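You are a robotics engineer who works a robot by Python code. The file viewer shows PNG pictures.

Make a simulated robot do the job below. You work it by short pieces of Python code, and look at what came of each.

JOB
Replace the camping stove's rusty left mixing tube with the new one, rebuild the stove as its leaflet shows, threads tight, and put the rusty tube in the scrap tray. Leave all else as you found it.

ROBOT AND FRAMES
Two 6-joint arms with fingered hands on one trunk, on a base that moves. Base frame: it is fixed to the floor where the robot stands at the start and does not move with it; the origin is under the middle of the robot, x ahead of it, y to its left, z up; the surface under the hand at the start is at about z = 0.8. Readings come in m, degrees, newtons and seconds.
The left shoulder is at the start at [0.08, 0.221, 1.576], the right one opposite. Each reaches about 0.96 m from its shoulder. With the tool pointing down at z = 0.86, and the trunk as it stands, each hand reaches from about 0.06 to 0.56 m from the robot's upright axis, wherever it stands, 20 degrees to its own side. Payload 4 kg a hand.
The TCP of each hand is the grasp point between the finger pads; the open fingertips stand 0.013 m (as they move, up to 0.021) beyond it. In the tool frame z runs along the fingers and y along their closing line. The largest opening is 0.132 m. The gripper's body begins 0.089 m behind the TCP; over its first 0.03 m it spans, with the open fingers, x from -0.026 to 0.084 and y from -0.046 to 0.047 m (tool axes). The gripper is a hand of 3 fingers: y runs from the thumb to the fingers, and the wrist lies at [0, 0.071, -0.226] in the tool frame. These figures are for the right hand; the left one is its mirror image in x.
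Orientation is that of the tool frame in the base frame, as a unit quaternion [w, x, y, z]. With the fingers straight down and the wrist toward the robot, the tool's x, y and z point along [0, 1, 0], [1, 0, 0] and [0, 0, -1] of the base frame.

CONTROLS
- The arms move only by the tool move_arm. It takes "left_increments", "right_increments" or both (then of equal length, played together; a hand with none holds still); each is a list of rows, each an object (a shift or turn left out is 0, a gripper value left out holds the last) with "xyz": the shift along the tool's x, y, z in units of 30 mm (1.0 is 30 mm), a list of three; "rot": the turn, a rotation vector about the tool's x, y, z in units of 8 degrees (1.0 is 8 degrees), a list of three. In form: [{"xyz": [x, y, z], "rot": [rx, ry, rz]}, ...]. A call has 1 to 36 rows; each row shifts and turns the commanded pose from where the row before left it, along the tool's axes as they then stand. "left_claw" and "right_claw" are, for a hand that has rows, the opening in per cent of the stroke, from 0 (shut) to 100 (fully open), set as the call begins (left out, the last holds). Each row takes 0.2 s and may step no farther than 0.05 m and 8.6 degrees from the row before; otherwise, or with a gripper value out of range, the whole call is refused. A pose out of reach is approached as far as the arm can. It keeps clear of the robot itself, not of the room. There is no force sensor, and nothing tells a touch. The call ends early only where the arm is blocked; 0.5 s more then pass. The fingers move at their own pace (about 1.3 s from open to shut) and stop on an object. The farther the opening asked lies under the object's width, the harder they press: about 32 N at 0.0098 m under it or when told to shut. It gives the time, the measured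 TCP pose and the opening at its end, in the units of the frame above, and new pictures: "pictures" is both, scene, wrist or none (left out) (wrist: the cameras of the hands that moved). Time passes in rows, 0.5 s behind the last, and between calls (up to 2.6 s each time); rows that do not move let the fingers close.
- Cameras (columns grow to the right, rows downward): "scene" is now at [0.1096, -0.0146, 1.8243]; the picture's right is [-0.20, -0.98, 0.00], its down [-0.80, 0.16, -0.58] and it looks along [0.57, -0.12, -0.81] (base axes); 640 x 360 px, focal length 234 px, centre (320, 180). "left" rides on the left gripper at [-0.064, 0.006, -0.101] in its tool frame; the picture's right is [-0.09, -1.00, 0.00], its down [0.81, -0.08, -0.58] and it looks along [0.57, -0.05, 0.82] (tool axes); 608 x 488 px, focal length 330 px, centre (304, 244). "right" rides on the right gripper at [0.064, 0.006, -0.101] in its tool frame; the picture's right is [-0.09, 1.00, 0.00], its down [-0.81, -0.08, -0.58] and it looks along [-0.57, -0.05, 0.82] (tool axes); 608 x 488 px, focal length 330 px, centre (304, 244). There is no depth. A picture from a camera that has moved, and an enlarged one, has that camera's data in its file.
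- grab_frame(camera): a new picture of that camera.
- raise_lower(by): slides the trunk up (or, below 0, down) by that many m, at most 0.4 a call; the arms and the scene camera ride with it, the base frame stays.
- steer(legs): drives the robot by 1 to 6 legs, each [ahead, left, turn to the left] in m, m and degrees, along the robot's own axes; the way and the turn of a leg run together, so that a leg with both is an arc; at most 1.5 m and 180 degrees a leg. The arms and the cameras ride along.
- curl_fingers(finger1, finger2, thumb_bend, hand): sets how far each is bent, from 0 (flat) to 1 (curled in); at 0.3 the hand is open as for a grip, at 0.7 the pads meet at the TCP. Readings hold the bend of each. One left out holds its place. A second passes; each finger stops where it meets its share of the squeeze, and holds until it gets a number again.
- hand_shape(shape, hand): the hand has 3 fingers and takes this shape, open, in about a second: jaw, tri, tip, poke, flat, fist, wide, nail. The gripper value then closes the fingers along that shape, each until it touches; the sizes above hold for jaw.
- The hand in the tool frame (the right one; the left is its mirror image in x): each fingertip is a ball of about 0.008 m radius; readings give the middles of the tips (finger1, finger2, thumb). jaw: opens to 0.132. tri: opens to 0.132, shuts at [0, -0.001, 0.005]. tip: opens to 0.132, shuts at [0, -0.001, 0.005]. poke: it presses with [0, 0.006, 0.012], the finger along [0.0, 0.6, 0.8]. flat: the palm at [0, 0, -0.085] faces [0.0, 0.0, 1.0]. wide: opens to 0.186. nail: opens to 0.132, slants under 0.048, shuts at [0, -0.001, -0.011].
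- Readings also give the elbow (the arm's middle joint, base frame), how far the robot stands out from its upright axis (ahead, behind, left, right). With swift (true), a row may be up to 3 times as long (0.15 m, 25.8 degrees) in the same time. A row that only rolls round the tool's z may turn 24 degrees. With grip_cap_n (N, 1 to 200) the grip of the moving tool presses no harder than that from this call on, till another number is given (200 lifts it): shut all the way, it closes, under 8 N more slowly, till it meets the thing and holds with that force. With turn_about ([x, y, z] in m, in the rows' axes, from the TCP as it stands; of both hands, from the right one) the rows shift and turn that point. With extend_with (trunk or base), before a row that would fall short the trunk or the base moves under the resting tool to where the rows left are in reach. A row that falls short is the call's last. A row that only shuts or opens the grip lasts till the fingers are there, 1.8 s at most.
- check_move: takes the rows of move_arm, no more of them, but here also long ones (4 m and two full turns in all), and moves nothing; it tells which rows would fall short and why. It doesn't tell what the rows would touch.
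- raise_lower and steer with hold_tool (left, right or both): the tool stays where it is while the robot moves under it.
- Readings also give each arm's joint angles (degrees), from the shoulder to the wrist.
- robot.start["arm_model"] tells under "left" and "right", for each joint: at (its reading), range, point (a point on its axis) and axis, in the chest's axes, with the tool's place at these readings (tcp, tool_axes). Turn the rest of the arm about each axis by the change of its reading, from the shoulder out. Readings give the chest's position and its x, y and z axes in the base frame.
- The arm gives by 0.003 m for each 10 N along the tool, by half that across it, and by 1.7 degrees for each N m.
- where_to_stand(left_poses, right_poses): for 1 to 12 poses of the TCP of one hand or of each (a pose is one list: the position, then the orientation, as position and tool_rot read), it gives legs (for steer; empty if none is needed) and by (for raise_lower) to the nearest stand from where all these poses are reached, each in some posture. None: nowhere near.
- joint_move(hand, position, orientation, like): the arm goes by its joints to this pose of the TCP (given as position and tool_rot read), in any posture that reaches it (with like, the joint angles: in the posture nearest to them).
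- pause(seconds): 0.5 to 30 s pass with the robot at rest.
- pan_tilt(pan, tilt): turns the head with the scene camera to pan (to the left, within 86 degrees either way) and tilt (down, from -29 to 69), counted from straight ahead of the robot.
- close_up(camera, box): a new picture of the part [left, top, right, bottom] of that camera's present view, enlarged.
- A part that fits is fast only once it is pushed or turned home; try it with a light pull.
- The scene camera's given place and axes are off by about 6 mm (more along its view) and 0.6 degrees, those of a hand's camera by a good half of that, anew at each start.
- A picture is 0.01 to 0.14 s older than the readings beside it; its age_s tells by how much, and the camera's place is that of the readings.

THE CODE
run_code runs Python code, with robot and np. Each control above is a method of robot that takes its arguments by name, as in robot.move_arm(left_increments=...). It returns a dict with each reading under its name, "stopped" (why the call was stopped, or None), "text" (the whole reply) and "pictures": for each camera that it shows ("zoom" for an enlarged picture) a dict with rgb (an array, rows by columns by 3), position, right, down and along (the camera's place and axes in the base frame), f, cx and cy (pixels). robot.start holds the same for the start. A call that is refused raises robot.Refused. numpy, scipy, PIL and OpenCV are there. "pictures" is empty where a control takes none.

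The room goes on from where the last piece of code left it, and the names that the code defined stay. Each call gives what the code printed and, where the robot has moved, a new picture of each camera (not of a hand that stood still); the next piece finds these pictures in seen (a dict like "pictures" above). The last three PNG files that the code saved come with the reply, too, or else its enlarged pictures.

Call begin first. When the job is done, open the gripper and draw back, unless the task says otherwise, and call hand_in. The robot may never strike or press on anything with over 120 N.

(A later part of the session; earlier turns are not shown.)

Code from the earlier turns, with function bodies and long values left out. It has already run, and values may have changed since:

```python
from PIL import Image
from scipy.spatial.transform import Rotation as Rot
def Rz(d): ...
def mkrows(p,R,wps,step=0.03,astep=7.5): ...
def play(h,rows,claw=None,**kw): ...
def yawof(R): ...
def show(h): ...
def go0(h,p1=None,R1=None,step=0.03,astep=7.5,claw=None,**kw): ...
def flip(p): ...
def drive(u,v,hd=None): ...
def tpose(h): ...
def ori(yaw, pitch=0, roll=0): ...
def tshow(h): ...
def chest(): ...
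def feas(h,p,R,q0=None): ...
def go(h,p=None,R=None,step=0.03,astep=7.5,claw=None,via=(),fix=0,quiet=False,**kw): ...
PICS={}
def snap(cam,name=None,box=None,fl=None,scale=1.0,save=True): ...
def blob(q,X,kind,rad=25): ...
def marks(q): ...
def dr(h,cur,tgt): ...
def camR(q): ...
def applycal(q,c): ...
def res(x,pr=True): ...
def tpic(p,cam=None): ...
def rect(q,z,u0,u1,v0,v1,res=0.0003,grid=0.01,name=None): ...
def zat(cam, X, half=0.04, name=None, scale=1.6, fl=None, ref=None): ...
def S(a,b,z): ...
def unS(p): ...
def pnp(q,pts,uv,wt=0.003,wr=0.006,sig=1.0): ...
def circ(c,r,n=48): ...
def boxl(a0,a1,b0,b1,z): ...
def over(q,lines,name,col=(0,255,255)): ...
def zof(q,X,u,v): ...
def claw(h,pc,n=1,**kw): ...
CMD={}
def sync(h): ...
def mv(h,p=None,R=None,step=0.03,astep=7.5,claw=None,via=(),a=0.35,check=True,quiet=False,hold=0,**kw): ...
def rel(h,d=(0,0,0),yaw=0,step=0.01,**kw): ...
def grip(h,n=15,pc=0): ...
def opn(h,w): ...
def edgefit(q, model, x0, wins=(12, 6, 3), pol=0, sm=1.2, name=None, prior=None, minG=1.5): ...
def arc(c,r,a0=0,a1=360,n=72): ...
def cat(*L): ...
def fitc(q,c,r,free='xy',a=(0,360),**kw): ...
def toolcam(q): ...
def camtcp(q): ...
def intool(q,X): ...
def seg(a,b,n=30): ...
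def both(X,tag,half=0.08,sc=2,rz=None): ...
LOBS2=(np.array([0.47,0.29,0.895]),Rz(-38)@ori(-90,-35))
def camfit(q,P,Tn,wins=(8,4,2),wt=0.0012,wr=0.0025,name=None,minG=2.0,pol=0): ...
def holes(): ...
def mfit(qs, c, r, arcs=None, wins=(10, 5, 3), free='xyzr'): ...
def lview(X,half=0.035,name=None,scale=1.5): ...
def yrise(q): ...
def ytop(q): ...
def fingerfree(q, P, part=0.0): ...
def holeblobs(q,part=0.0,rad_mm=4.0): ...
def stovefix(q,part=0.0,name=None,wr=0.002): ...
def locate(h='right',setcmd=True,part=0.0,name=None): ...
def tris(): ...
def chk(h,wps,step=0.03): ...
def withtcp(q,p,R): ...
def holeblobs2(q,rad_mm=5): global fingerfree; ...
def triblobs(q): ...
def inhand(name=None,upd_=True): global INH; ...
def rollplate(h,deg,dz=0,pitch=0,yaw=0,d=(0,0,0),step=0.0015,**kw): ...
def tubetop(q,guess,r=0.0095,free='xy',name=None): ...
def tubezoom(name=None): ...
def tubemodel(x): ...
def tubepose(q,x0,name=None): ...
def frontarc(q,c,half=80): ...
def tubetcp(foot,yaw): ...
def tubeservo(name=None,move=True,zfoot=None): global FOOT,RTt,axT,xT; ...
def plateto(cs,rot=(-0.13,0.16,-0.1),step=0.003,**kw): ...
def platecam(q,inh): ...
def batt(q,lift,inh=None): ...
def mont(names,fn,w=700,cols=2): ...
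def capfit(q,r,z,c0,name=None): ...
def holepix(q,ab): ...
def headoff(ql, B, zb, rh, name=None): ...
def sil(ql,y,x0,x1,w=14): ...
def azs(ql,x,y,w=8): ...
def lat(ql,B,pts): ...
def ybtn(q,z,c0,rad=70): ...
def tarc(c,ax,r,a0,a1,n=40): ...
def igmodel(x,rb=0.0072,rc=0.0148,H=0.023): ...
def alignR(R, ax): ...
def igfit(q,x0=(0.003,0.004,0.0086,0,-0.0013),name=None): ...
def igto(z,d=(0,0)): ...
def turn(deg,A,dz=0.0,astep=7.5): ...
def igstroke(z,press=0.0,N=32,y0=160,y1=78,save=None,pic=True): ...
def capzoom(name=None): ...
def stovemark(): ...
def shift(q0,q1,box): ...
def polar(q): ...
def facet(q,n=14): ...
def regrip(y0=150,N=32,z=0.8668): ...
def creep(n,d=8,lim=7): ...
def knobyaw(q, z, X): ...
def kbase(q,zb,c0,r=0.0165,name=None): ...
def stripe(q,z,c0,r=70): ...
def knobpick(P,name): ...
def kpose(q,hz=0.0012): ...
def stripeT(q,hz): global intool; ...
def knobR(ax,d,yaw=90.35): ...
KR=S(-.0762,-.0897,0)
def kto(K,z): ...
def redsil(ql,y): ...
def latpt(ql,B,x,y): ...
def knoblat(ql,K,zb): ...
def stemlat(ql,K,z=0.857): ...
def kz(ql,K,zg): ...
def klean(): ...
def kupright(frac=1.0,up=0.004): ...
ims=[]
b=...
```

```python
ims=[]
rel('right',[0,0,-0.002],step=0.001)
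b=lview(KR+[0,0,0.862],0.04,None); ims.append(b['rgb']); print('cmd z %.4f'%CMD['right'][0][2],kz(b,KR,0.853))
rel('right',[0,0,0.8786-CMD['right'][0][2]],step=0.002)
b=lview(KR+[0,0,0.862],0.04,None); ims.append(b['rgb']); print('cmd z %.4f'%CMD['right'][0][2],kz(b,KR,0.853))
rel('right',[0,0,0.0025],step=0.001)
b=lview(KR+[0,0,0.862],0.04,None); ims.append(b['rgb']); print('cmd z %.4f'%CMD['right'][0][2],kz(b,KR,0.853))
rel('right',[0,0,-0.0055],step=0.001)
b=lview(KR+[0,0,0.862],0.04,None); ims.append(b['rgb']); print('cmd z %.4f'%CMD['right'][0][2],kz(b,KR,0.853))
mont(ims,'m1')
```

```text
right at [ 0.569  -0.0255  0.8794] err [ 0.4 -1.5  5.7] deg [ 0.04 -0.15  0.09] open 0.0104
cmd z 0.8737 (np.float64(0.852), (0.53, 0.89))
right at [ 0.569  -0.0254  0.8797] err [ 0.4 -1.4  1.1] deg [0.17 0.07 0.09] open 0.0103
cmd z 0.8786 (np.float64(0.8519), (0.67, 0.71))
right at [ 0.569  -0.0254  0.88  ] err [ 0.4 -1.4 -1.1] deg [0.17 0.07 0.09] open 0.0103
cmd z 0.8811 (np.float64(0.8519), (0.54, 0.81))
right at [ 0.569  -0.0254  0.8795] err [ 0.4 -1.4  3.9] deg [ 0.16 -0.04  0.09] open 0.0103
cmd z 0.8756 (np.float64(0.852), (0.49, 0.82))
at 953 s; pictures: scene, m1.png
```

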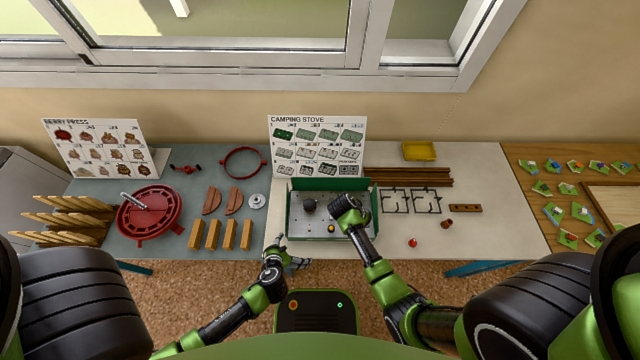

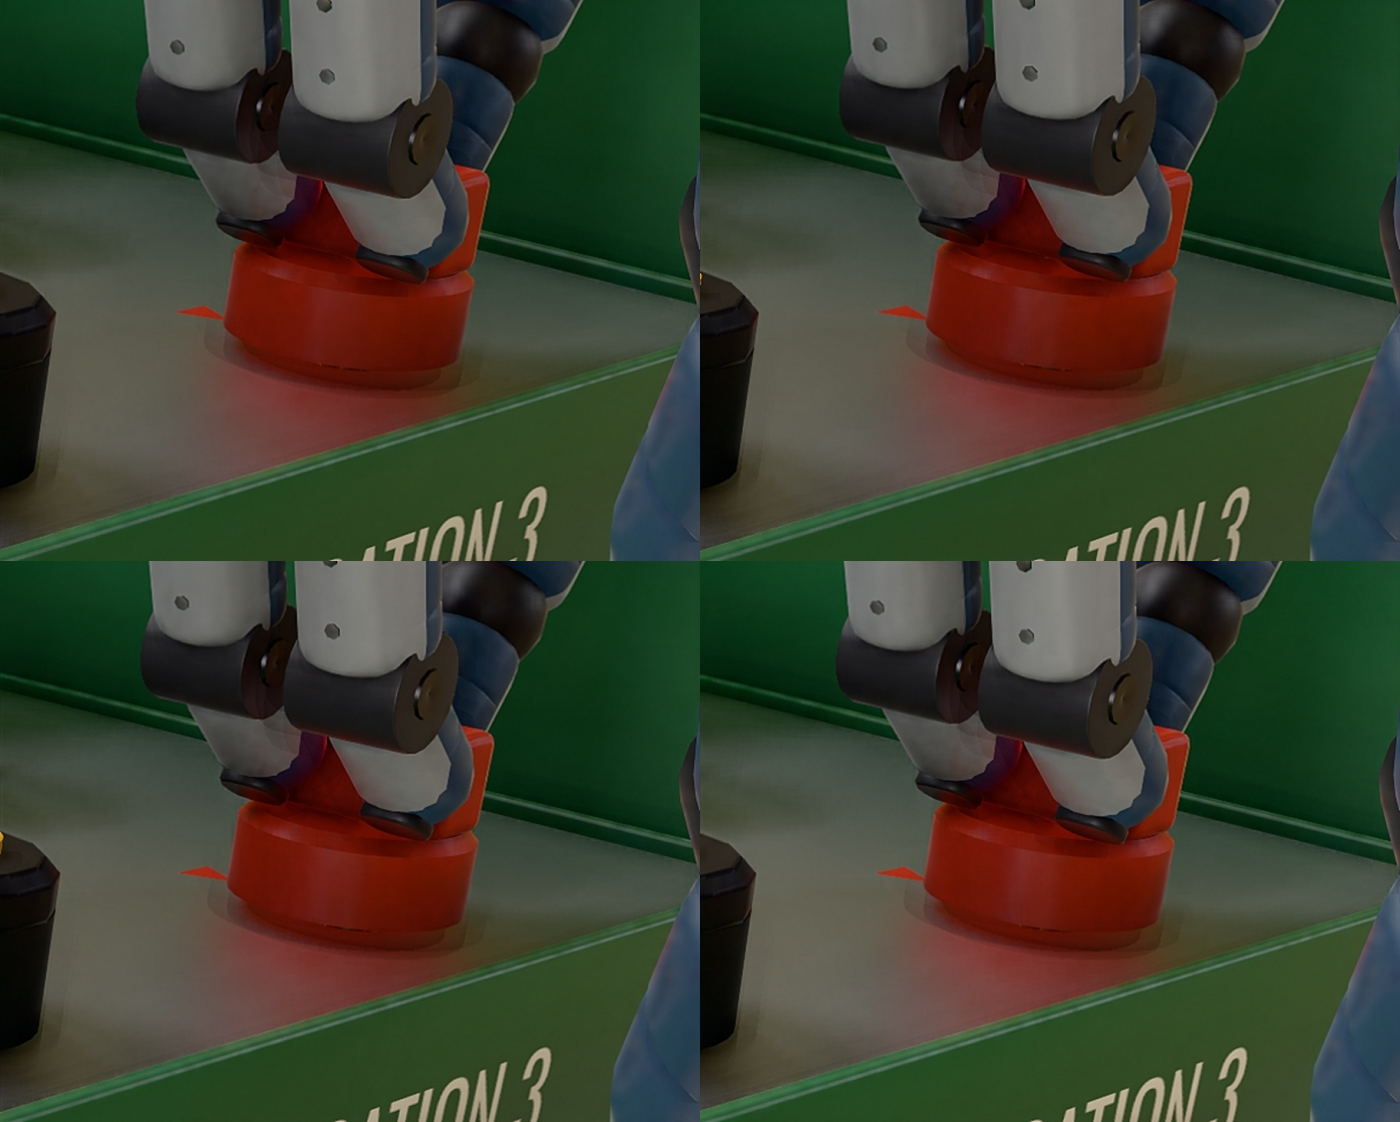

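```python
rel('right',[0,-0.0007,0.003],step=0.002)
opn('right',0.03)
sync('right')
rel('right',[0,0,0.04],step=0.01)
b=lview(KR+[0,0,0.862],0.04,'kR_set_l'); print(kz(b,KR,0.853))
o=locate('right',False,0.0); s=stripe(o,0.8805,KR+[0.009,0,0]); print(unS(s[0]),s)
P=np.array([0.5297,-0.2798,0.828])
W=[([0.56,-0.05,0.975],ori(103)),([0.55,-0.25,0.975],ori(102)),([0.535,-0.28,0.90],ori(93)),(P+[0,0,0.03],ori(90))]
mv('right',*W[-1],via=W[:-1])
mv('left',*LOBS2)
LREF=tpic(robot.grab_frame(camera='left')['pictures']['left'],'left')
knobpick(P,'kL_up')
ck,axk,dk=stripeT(PICS['kL_up'],0.0012)
```

```text
right at [ 0.569  -0.0256  0.8797] err [ 0.3 -0.9  1.1] deg [ 0.16 -0.04  0.09] open 0.0099
right open 0.0297
right at [ 0.5687 -0.0261  0.9189] err [0.1 0.1 0.1] deg [0. 0. 0.] open 0.0296
(np.float64(0.852), (0.54, 0.96))
true-cmd mm [-0.4  0.5  0.1] deg [0.01 0.   0.01] true-pic [-0.8  0.3  0.3] (2, (0.51, 0.63))
[-0.0674 -0.089   0.8805] (array([ 0.578 , -0.0251,  0.8805]), array([-9.7, -0.9, 38.4]), 1.0, array([ 2.9, 11.4]))
right at [ 0.5277 -0.2796  0.8592] err [-2.   0.2  1.2] deg [-0.01 -0.11  0.01] open 0.0296
left at [0.4699 0.2915 0.8951] err [-0.1  1.5  0.1] deg [-0.08  0.03 -0.01] open 0.132
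right at [ 0.5323 -0.2794  0.8369] err [-0.   0.2  0.9] deg [-0.01 -0.11  0.01] open 0.0296
right at [ 0.5313 -0.2799  0.8289] err [ 0.3 -0.   0.7] deg [-0.01 -0.11  0.01] open 0.0296
[ 0.5307 -0.2793  0.8288] (array([ 0.5389, -0.2794,  0.8295]), array([-8.2, -0. , -0.7]), -0.6, array([ 2.6, 11.2])) (array([ 0.5305, -0.2794,  0.8005]), array([ 0.2, -0.1, 28.3]), (0.19, 1.0))
right grip open 0.0088 [0.67, 0.67, 0.68] [[0.0126, 0.0135, 0.0049], [-0.0115, 0.014, 0.0046], [0.0007, -0.0104, 0.003]]
right at [ 0.5318 -0.2791  0.8576] err [ 0.7  0.8 -0.6] deg [0.   0.   0.01] open 0.0087
[ 0.5314 -0.2797  0.8585] (array([ 0.5401, -0.2759,  0.8592]), array([-8.7,  3.7, -0.7]), 1.5, array([ 2.6, 11. ])) (array([ 0.5313, -0.2785,  0.8302]), array([ 0.2,  1.2, 28.3]), (0.27, 0.94))
top [ 0.3  3.5 -1.2] base [ 0.3  1.2 27.8] dir -1.5 (0.29, 1.0)
at 967 s; pictures: scene, right, left, kR_set_l.png, kL_up.png
```

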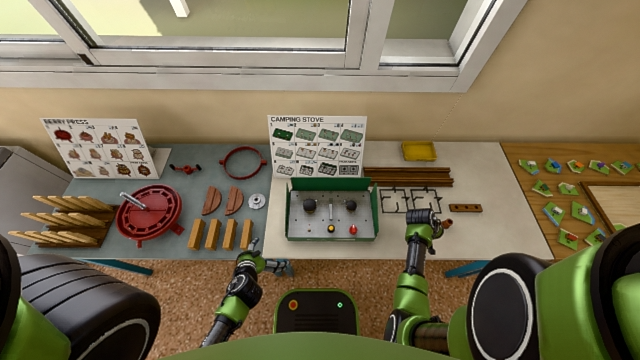

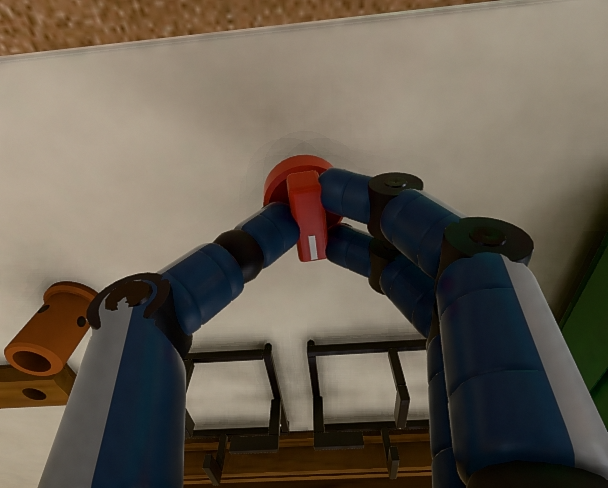

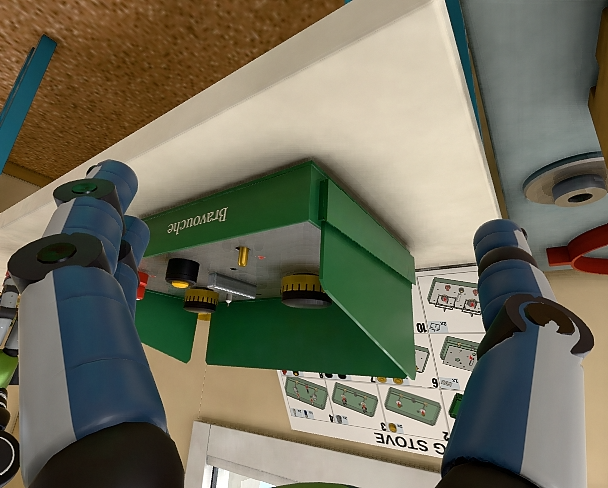

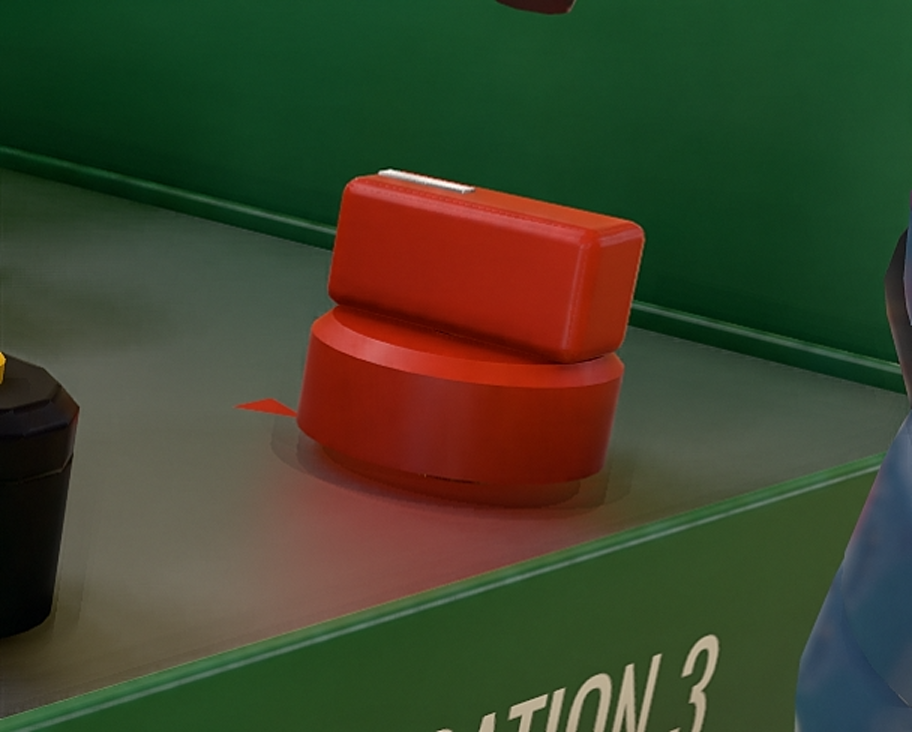

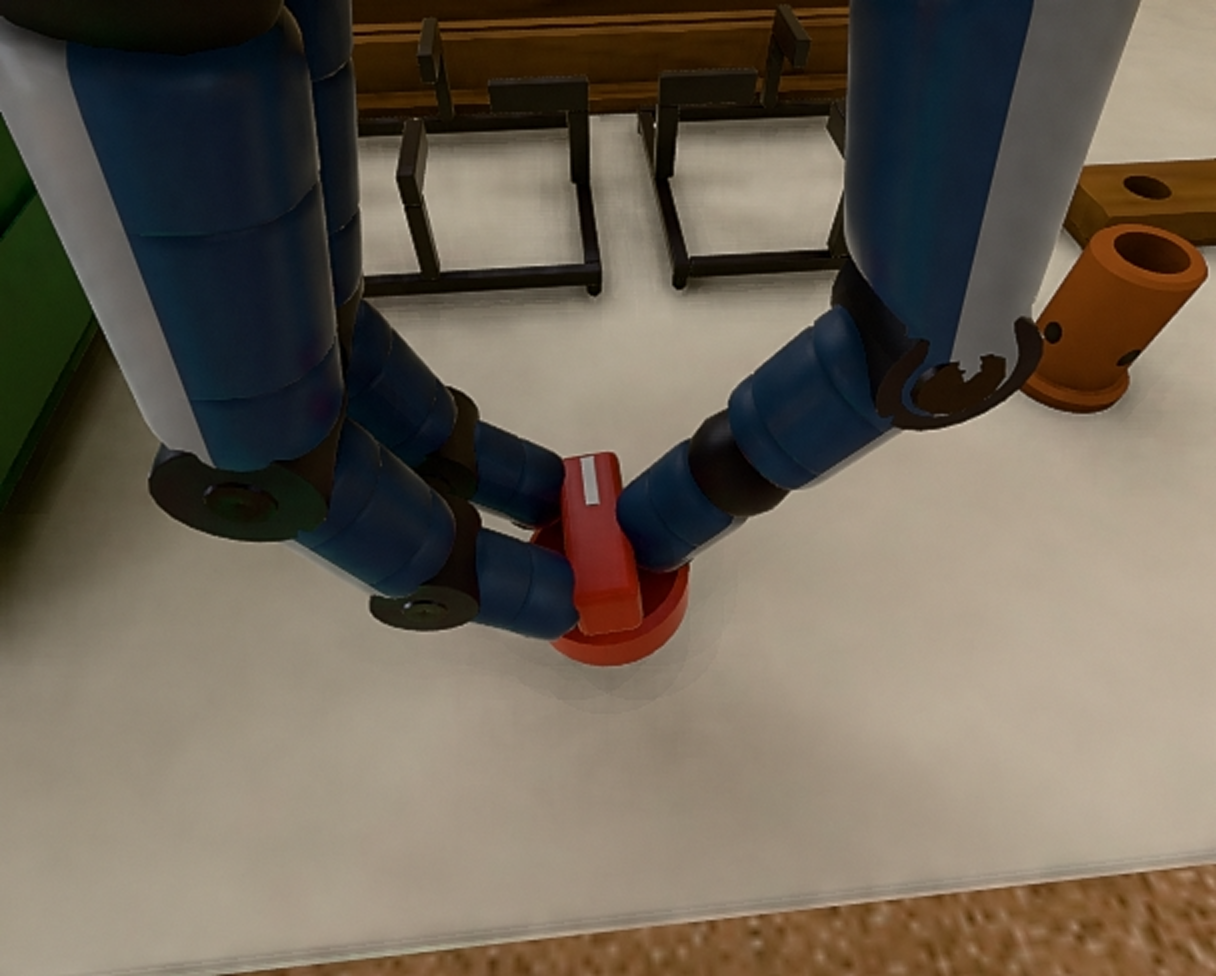

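```python
ck,axk,dk=stripeT(PICS['kL_up'],0.0007); axk[0]=0
Rk=knobR(axk,dk); KL=S(-.0761,.0908,0)
print(yawof(Rk),Rk[:,2])
for z in (0.90,0.885,0.87,0.85): print(z,feas('right',kto(KL,z),Rk))
W=[([0.535,-0.28,0.92],ori(95)),([0.55,-0.22,0.975],ori(102)),([0.56,-0.05,0.975],ori(103)),([0.565,0.07,0.945],ori(102)),(np.r_[kto(KL,0.9)[:2],0.925],Rz(8)@Rk)]
for w in W: print(feas('right',*w))
```

```text
top [-0.   3.5 -0.7] base [ 0.2  1.2 28.3] dir -1.5 (0.31, 1.0)
88.854846033308 [ 0.0016  0.0803 -0.9968]
0.9 (array([ -43.,    9.,   83.,  -27., -115.,  -53.]), 0.36)
0.885 (array([ -43.,   10.,   80.,  -27., -114.,  -51.]), 0.0)
0.87 (array([ -43.,   10.,   77.,  -26., -111.,  -50.]), 0.0)
0.85 (array([ -43.,   11.,   73.,  -26., -108.,  -48.]), 0.0)
(array([  22.,  -12.,  104.,  -37.,  -75., -112.]), 0.0)
(array([  10.,  -13.,  114.,  -37.,  -85., -114.]), 0.0)
(array([ -21.,   -9.,  111.,  -41., -104.,  -91.]), 0.0)
(array([ -38.,    1.,   95.,  -38., -111.,  -73.]), 0.0)
(array([ -44.,    9.,   83.,  -30., -112.,  -60.]), 0.0)
at 967 s; pictures: none, as the robot has not moved
```

```python
mv('right',*W[-1],via=W[:-1],step=0.025)
mv('right',kto(KL,0.882),Rk,step=0.008)
o=locate('right',False,0.02); p,R=camtcp(o); print('base',p+R@ck,KL); stripeT(o,0.0007)
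mv('right',kto(KL,0.8695),Rk,step=0.004)
b=lview(KL+[0,0,0.868],0.04,'b'); print(knoblat(b,KL,0.870),stemlat(b,KL),kz(b,KL,0.870))
o=locate('right',False,0.02,name='f'); p,R=camtcp(o); print('base',p+R@ck,KL)
print('ref',kz(PICS['kL_grip_l'],KL,0.852),np.degrees(np.arctan2(*(KL-b['position'])[[1,0]])))
```

```text
right at [0.5708 0.1511 0.9247] err [ 2.4 -0.1 -0.3] deg [ 0.02 -0.23  0.09] open 0.0088
right at [0.5698 0.1525 0.9085] err [ 1.5  1.3 -1.6] deg [-0.26 -0.21 -0.45] open 0.0088
true-cmd mm [-0.3  0.2 -1.1] deg [-0.01 -0.1  -0.02] true-pic [-1.9  0.7 -0.8] (2, (0.24, 0.66))
base [0.5686 0.1553 0.8804] [0.5682 0.1546 0.    ]
top [-0.3  2.9 -0.7] base [-0.1  1.1 28.3] dir -0.6 (0.24, 0.93)
right at [0.567  0.1534 0.8987] err [-1.3  2.2  1.1] deg [-0.13 -0.11 -0.33] open 0.0088
(np.float64(0.07), np.float64(16.89), 310) (np.float64(-0.14), np.float64(3.97)) (np.float64(0.87), (0.45, 0.96))
true-cmd mm [-0.3  0.8 -0.8] deg [-0.08 -0.03 -0.17] true-pic [-1.2  0.3 -0.9] (2, (0.24, 0.68))
base [0.5676 0.1561 0.869 ] [0.5682 0.1546 0.    ]
ref (np.float64(0.8521), (0.34, 0.94)) -46.64558840064034
at 975 s; pictures: scene, right, b.png, f.png
```

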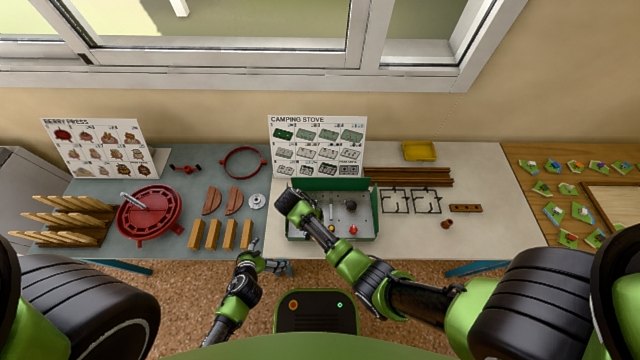

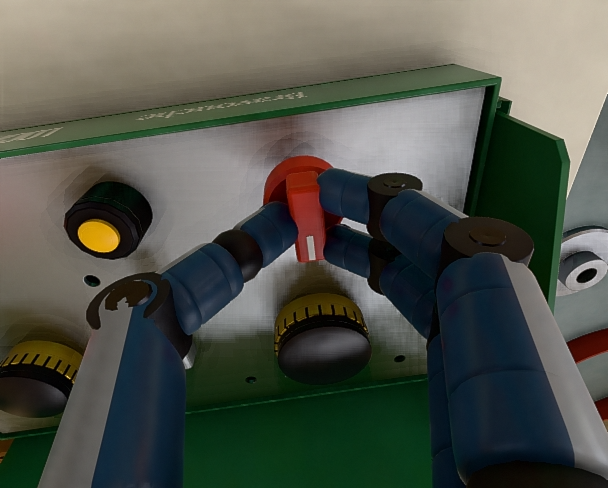

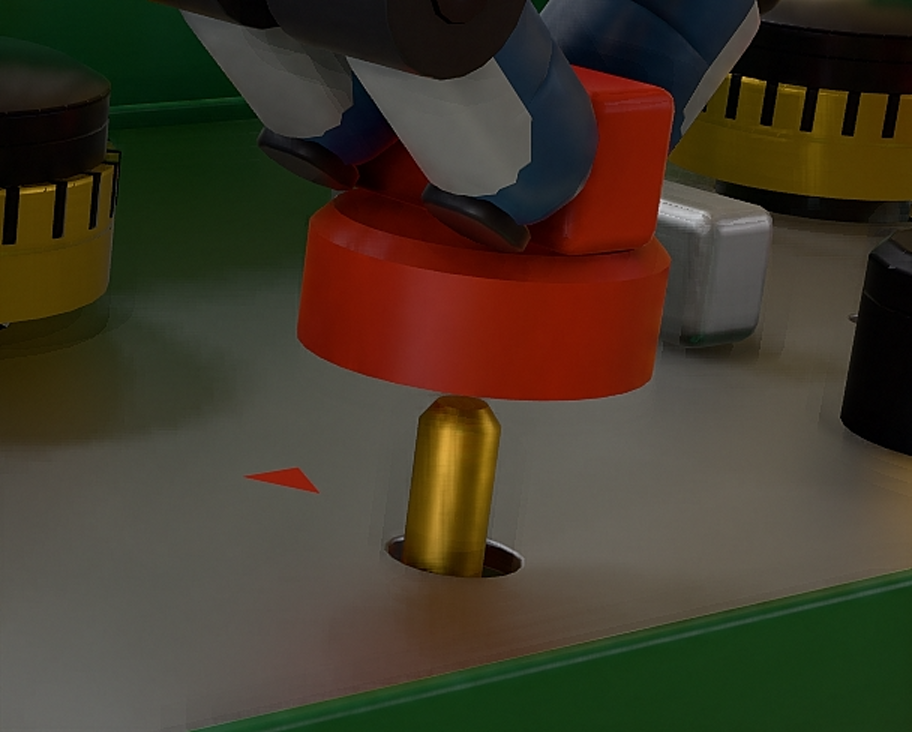

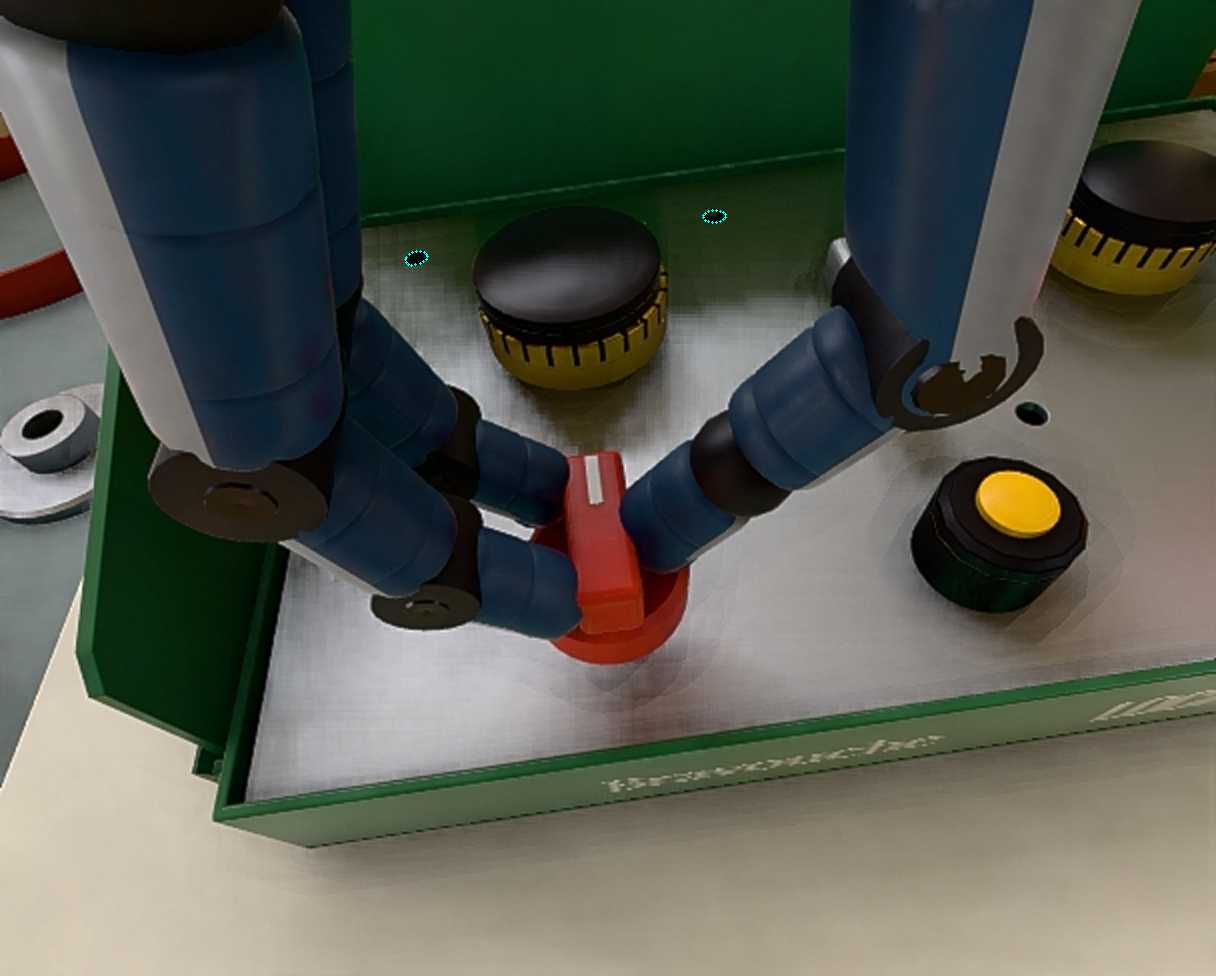

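```python
kupright(up=0.0)
rel('right',[0.0007,-0.0006,-0.001],step=0.001)
b=lview(KL+[0,0,0.864],0.04,None); print(knoblat(b,KL,0.869),stemlat(b,KL),kz(b,KL,0.869))
o=locate('right',False,0.02); p,R=camtcp(o); ck=stripeT(o,0.0007)[0]; print('base',p+R@ck,KL)
ims=[b['rgb']]
for dz in (-0.004,-0.003,-0.003):
    rel('right',[0,0,dz],step=0.001)
    b=lview(KL+[0,0,0.864],0.04,None); zz=CMD['right'][0][2]-0.028; print(knoblat(b,KL,zz),kz(b,KL,zz)); ims.append(b['rgb']); l=klean()
    if np.abs(l).max()>0.05: break
mont(ims,'m1')
```

```text
top [ 0.   2.9 -1.2] base [ 0.1  1.1 27.8] dir -0.7 (0.24, 0.99)
right at [0.5694 0.1527 0.8969] err [ 1.5  0.2 -1.1] deg [-0.22 -0.03 -0.1 ] open 0.0087
right at [0.5704 0.1523 0.8959] err [ 1.7  0.5 -1.1] deg [-0.22 -0.03 -0.1 ] open 0.0086
(np.float64(-0.9), np.float64(17.05), 274) (np.float64(-0.19), np.float64(3.94)) (np.float64(0.8697), (1.3, 0.46))
true-cmd mm [-0.1  0.8 -1.2] deg [-0.19 -0.08 -0.1 ] true-pic [-0.8 -0.3 -0.3] (2, (0.31, 0.66))
top [-0.3  1.3 -0.7] base [-0.1  1.9 28.3] dir -1.0 (0.14, 1.0)
base [0.5687 0.1562 0.8677] [0.5682 0.1546 0.    ]
right at [0.5705 0.151  0.8916] err [ 1.9 -0.9 -1.4] deg [-0.22 -0.03 -0.1 ] open 0.0086
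(np.float64(-0.9), np.float64(16.99), 314) (np.float64(0.8655), (1.28, 0.47))
top [ 0.1  1.3 -1.2] base [ 0.1  2.  27.8] dir -1.0 (0.17, 1.0)
lean deg (top toward +u,+v) [-0.1 -4.8] yaw 0.5 tcp [0.5699 0.1514 0.8917]
at 978 s; pictures: scene, right, m1.png
```

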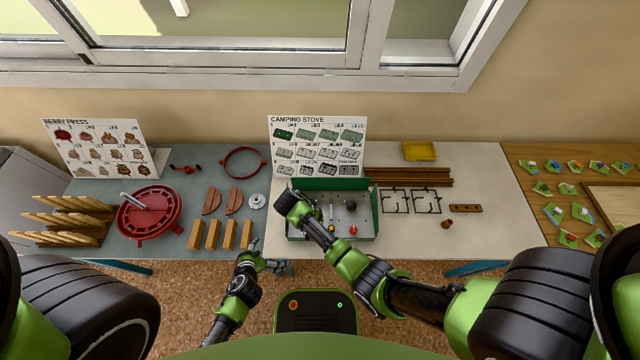

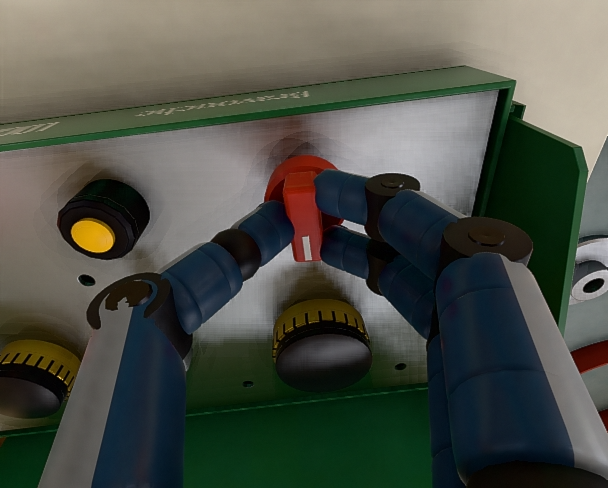

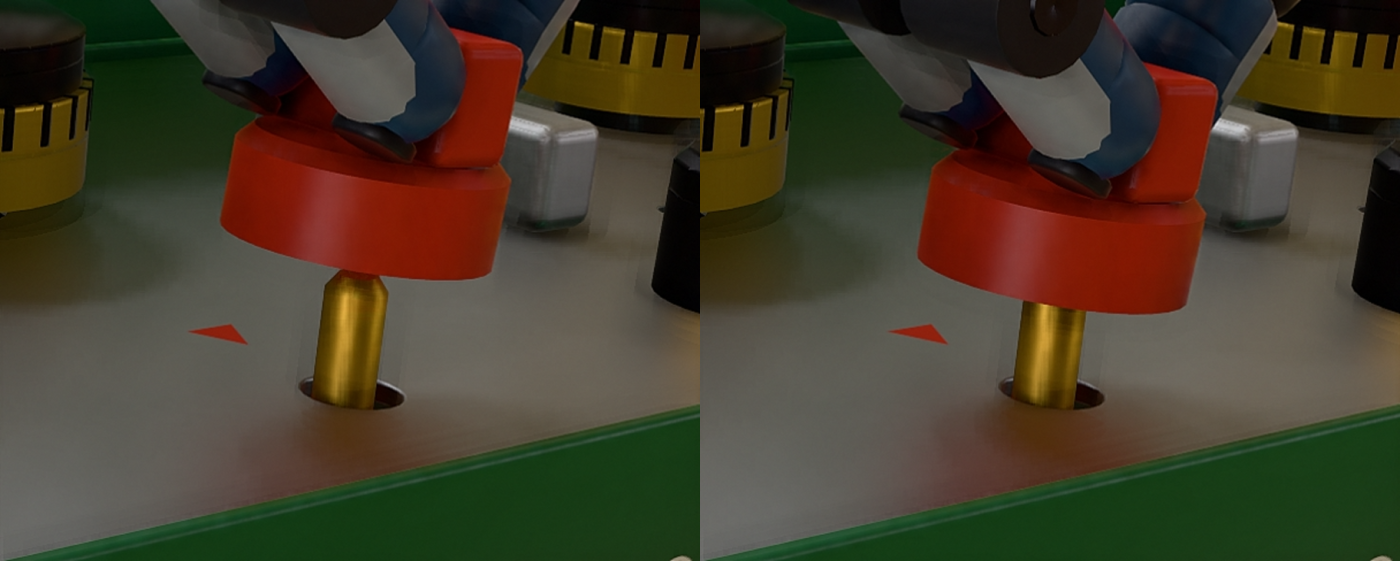

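```python
kupright(up=0.001)
l=klean()
b=lview(KL+[0,0,0.864],0.04,None); kl=knoblat(b,KL,0.864); sl=stemlat(b,KL,0.854); print(kl,sl,kz(b,KL,0.865))
o=locate('right',False,0.02); p,R=camtcp(o); ck=stripeT(o,0.0007)[0]; print('base',p+R@ck,KL)
Image.fromarray(b['rgb']).save('b.png')
```

```text
top [ 0.1  1.4 -1.2] base [ 0.1  2.  27.8] dir -0.9 (0.21, 1.0)
right at [0.5694 0.1533 0.8909] err [ 0.8 -0.8 -2.4] deg [ 0.37 -0.03  0.11] open 0.0085
top [ 0.1  1.4 -1.2] base [ 0.1  2.  27.8] dir -0.9 (0.29, 1.0)
lean deg (top toward +u,+v) [-0.1 -0.4] yaw 0.4 tcp [0.5697 0.1546 0.8901]
(np.float64(-1.84), np.float64(16.9), 325) (np.float64(-0.19), np.float64(3.95)) (np.float64(0.8634), (1.62, 0.46))
true-cmd mm [-0.1  1.1 -2.4] deg [ 0.36 -0.07  0.1 ] true-pic [-1.1  0.6  0.8] (2, (0.22, 0.68))
top [-0.3  1.4 -0.7] base [-0.1  2.  28.3] dir -0.8 (0.24, 1.0)
base [0.5687 0.1568 0.8625] [0.5682 0.1546 0.    ]
at 979 s; pictures: scene, right, b.png
```

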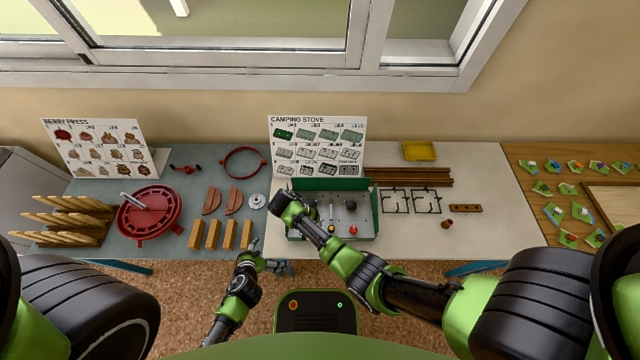

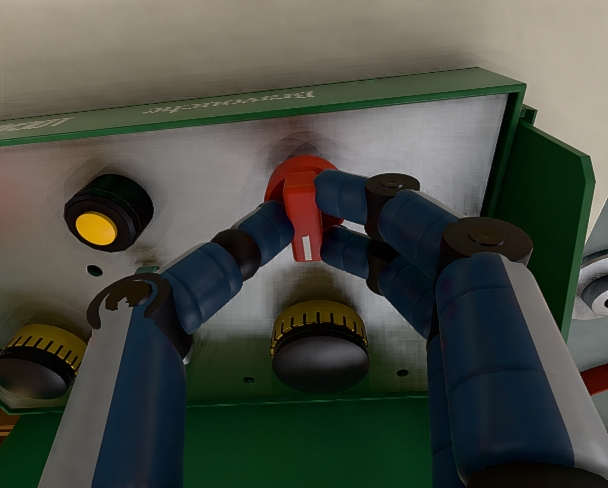

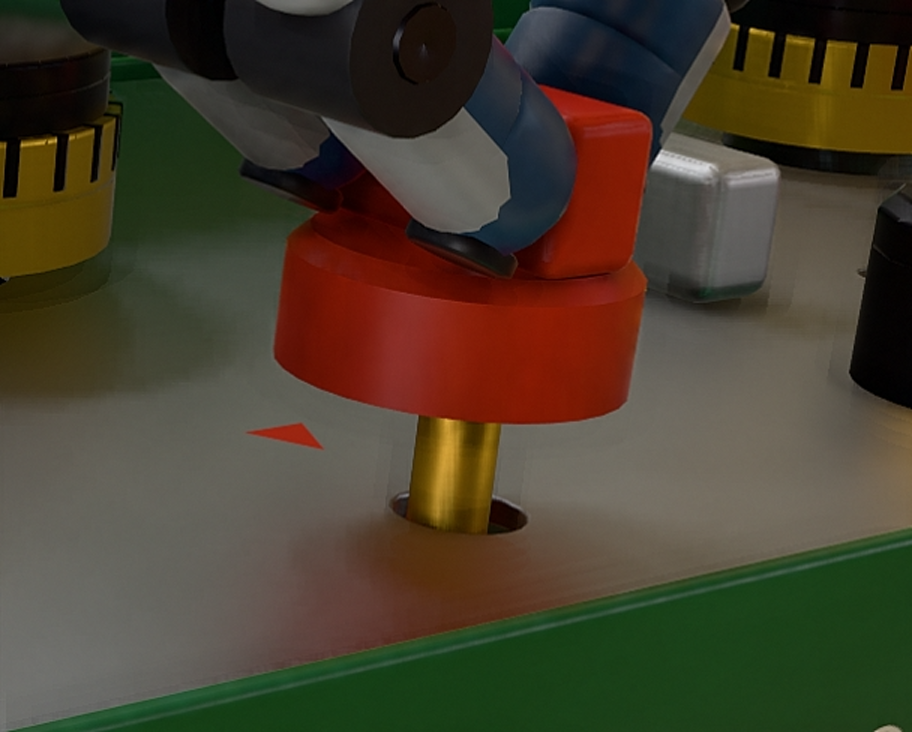

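```python
rel('right',[-0.0005,-0.0017,0],step=0.001)
ims=[]
for dz in (0,-0.003,-0.003,-0.003,-0.002):
    if dz: rel('right',[0,0,dz],step=0.001)
    b=lview(KL+[0,0,0.864],0.04,None); zz=tpose('right')[0][2]-0.0275; print('cmd %.4f'%CMD['right'][0][2],knoblat(b,KL,zz),kz(b,KL,zz)); ims.append(b['rgb']); l=klean()
    if np.abs(l).max()>0.05: break
mont(ims[-4:],'m1')
```

```text
right at [0.5703 0.1525 0.891 ] err [ 2.2  0.2 -2.3] deg [0.38 0.08 0.1 ] open 0.0085
cmd 0.8933 (np.float64(0.02), np.float64(16.79), 333) (np.float64(0.8643), (0.58, 0.92))
top [ 0.2  1.4 -1.2] base [ 0.1  2.  27.8] dir -0.8 (0.26, 1.0)
lean deg (top toward +u,+v) [-0.1 -0.2] yaw 0.5 tcp [0.5698 0.1529 0.8922]
right at [0.5689 0.1525 0.889 ] err [ 0.7  0.1 -1.3] deg [ 0.26  0.09 -0.01] open 0.0086
cmd 0.8903 (np.float64(0.55), np.float64(16.82), 353) (np.float64(0.8616), (1.43, 0.54))
top [ 0.   1.5 -1.2] base [ 0.1  2.1 27.8] dir -0.8 (0.3, 1.0)
lean deg (top toward +u,+v) [ 0.1 -0.2] yaw 0.4 tcp [0.5689 0.152  0.8882]
right at [0.5697 0.1533 0.8848] err [ 1.5  1.  -2.5] deg [ 0.26  0.09 -0.01] open 0.0087
cmd 0.8873 (np.float64(0.33), np.float64(16.72), 395) (np.float64(0.8581), (0.9, 0.82))
top [ 0.1  1.4 -1.2] base [ 0.1  2.1 27.8] dir -1.3 (0.24, 1.0)
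lean deg (top toward +u,+v) [ 0.  -0.3] yaw 1.0 tcp [0.5686 0.1534 0.8858]
right at [0.5696 0.153  0.8835] err [ 1.4  0.6 -0.8] deg [0.38 0.08 0.1 ] open 0.0088
cmd 0.8843 (np.float64(0.26), np.float64(16.7), 408) (np.float64(0.8568), (0.48, 0.93))
top [ 0.   1.7 -1.2] base [ 0.1  2.1 27.8] dir -1.3 (0.23, 1.0)
lean deg (top toward +u,+v) [ 0.2 -0. ] yaw 1.0 tcp [0.5694 0.1516 0.8859]
right at [0.5695 0.1524 0.8811] err [ 1.3  0.  -1.2] deg [ 0.37 -0.03  0.11] open 0.0088
cmd 0.8823 (np.float64(-0.5), np.float64(17.38), 431) (np.float64(0.855), (0.64, 0.97))
top [ 0.   1.7 -1.2] base [ 0.1  2.2 27.8] dir -1.3 (0.3, 1.0)
lean deg (top toward +u,+v) [ 0.2 -0.1] yaw 0.9 tcp [0.5688 0.1527 0.8813]
at 983 s; pictures: scene, right, m1.png
```

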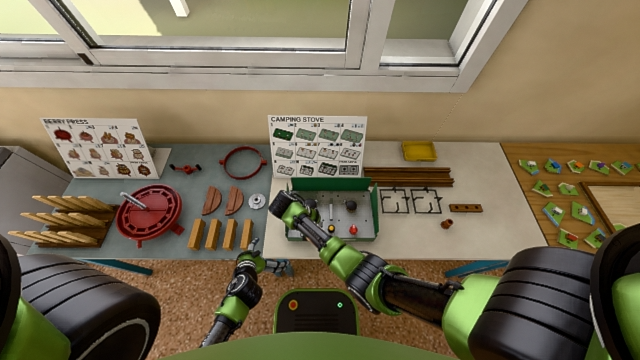

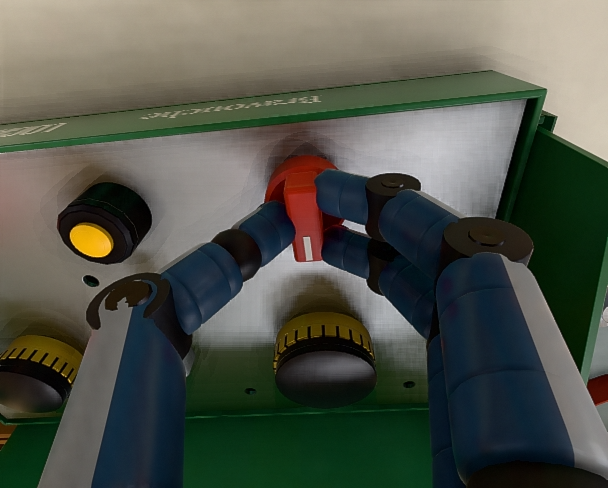

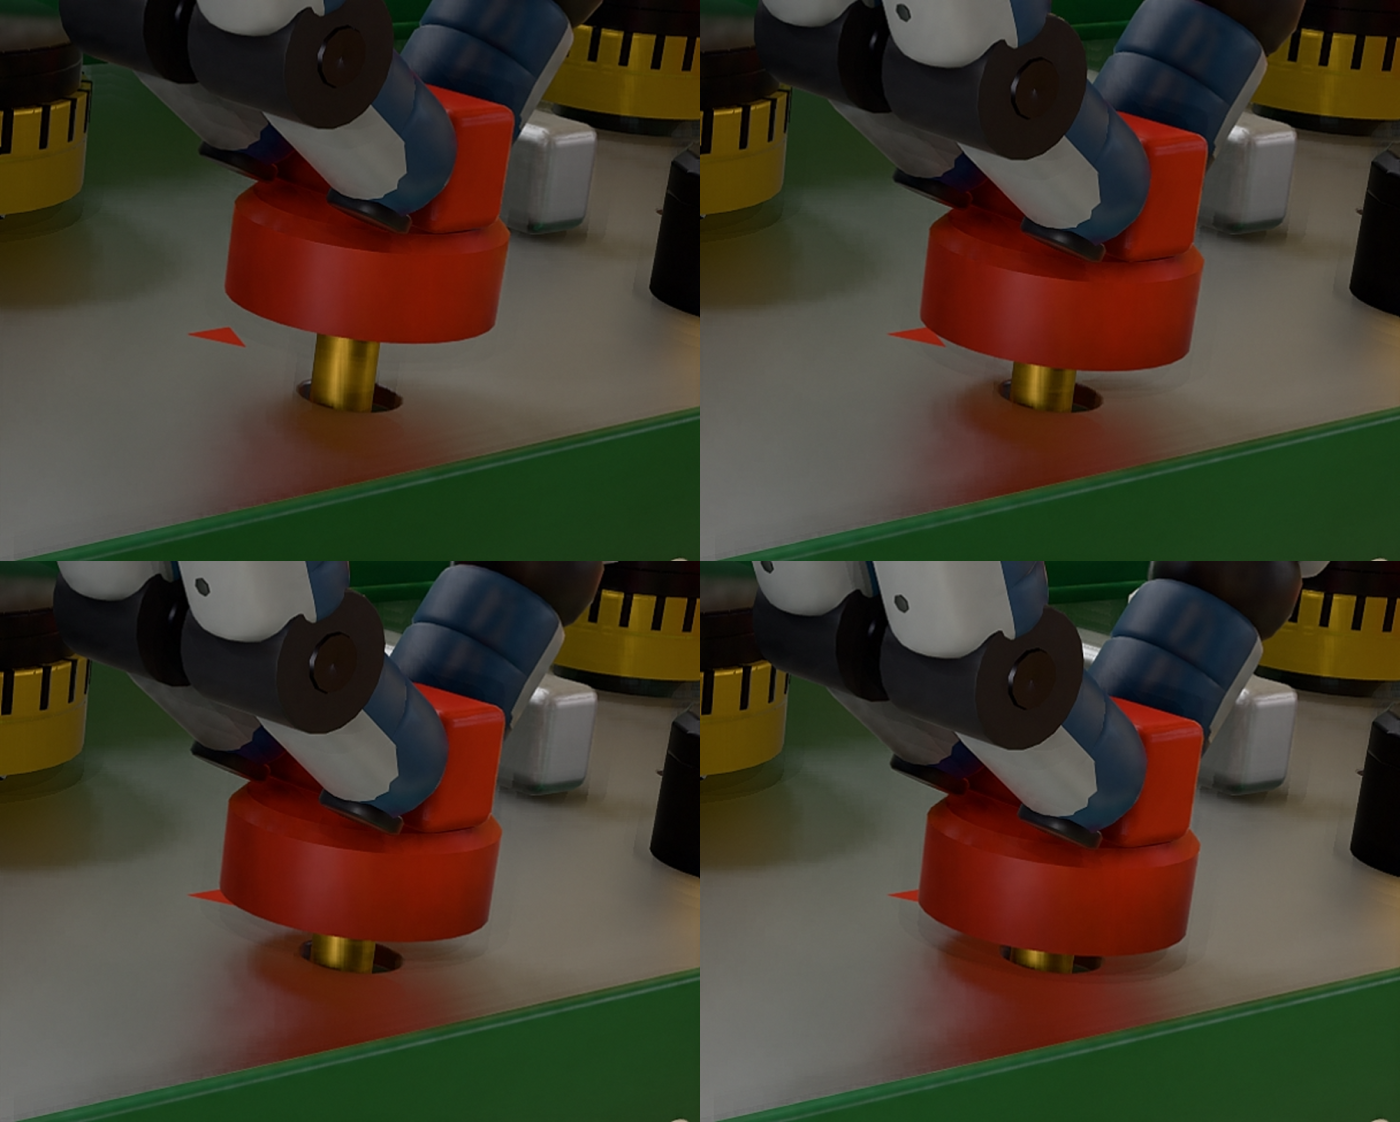

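```python
ims=[]
for z in (0.8785,0.8745,0.8793,0.8820,0.8765):
    rel('right',[0,0,z-CMD['right'][0][2]],step=0.001)
    b=lview(KL+[0,0,0.864],0.04,None); ims.append(b['rgb']); print('cmd z %.4f'%CMD['right'][0][2],kz(b,KL,0.8528))
klean()
mont([ims[0],ims[1],ims[3],'kL_grip_l'],'m1')
```

```text
right at [0.5677 0.1526 0.8782] err [-0.5  0.2 -0.3] deg [ 0.37 -0.03  0.11] open 0.0089
cmd z 0.8785 (np.float64(0.8518), (0.29, 0.92))
right at [0.5679 0.1527 0.878 ] err [-0.2  0.4  3.5] deg [ 0.36 -0.15 -0.01] open 0.0096
cmd z 0.8745 (np.float64(0.8525), (0.27, 0.82))
right at [0.5679 0.1527 0.8784] err [-0.2  0.4 -0.9] deg [ 0.37 -0.03  0.11] open 0.0096
cmd z 0.8793 (np.float64(0.8507), (1.48, 0.47))
right at [0.5679 0.1526 0.8787] err [-0.3  0.3 -3.3] deg [0.38 0.08 0.1 ] open 0.0095
cmd z 0.8820 (np.float64(0.8506), (1.81, 0.36))
right at [0.5679 0.1527 0.8781] err [-0.2  0.4  1.6] deg [ 0.48 -0.05  0.11] open 0.0096
cmd z 0.8765 (np.float64(0.8506), (1.83, 0.36))
top [-0.4  1.8 -1.2] base [-0.1  2.1 27.8] dir -1.1 (0.39, 0.97)
lean deg (top toward +u,+v) [0.6 0.3] yaw 0.8 tcp [0.5684 0.1533 0.8785]
at 989 s; pictures: scene, right, m1.png
```

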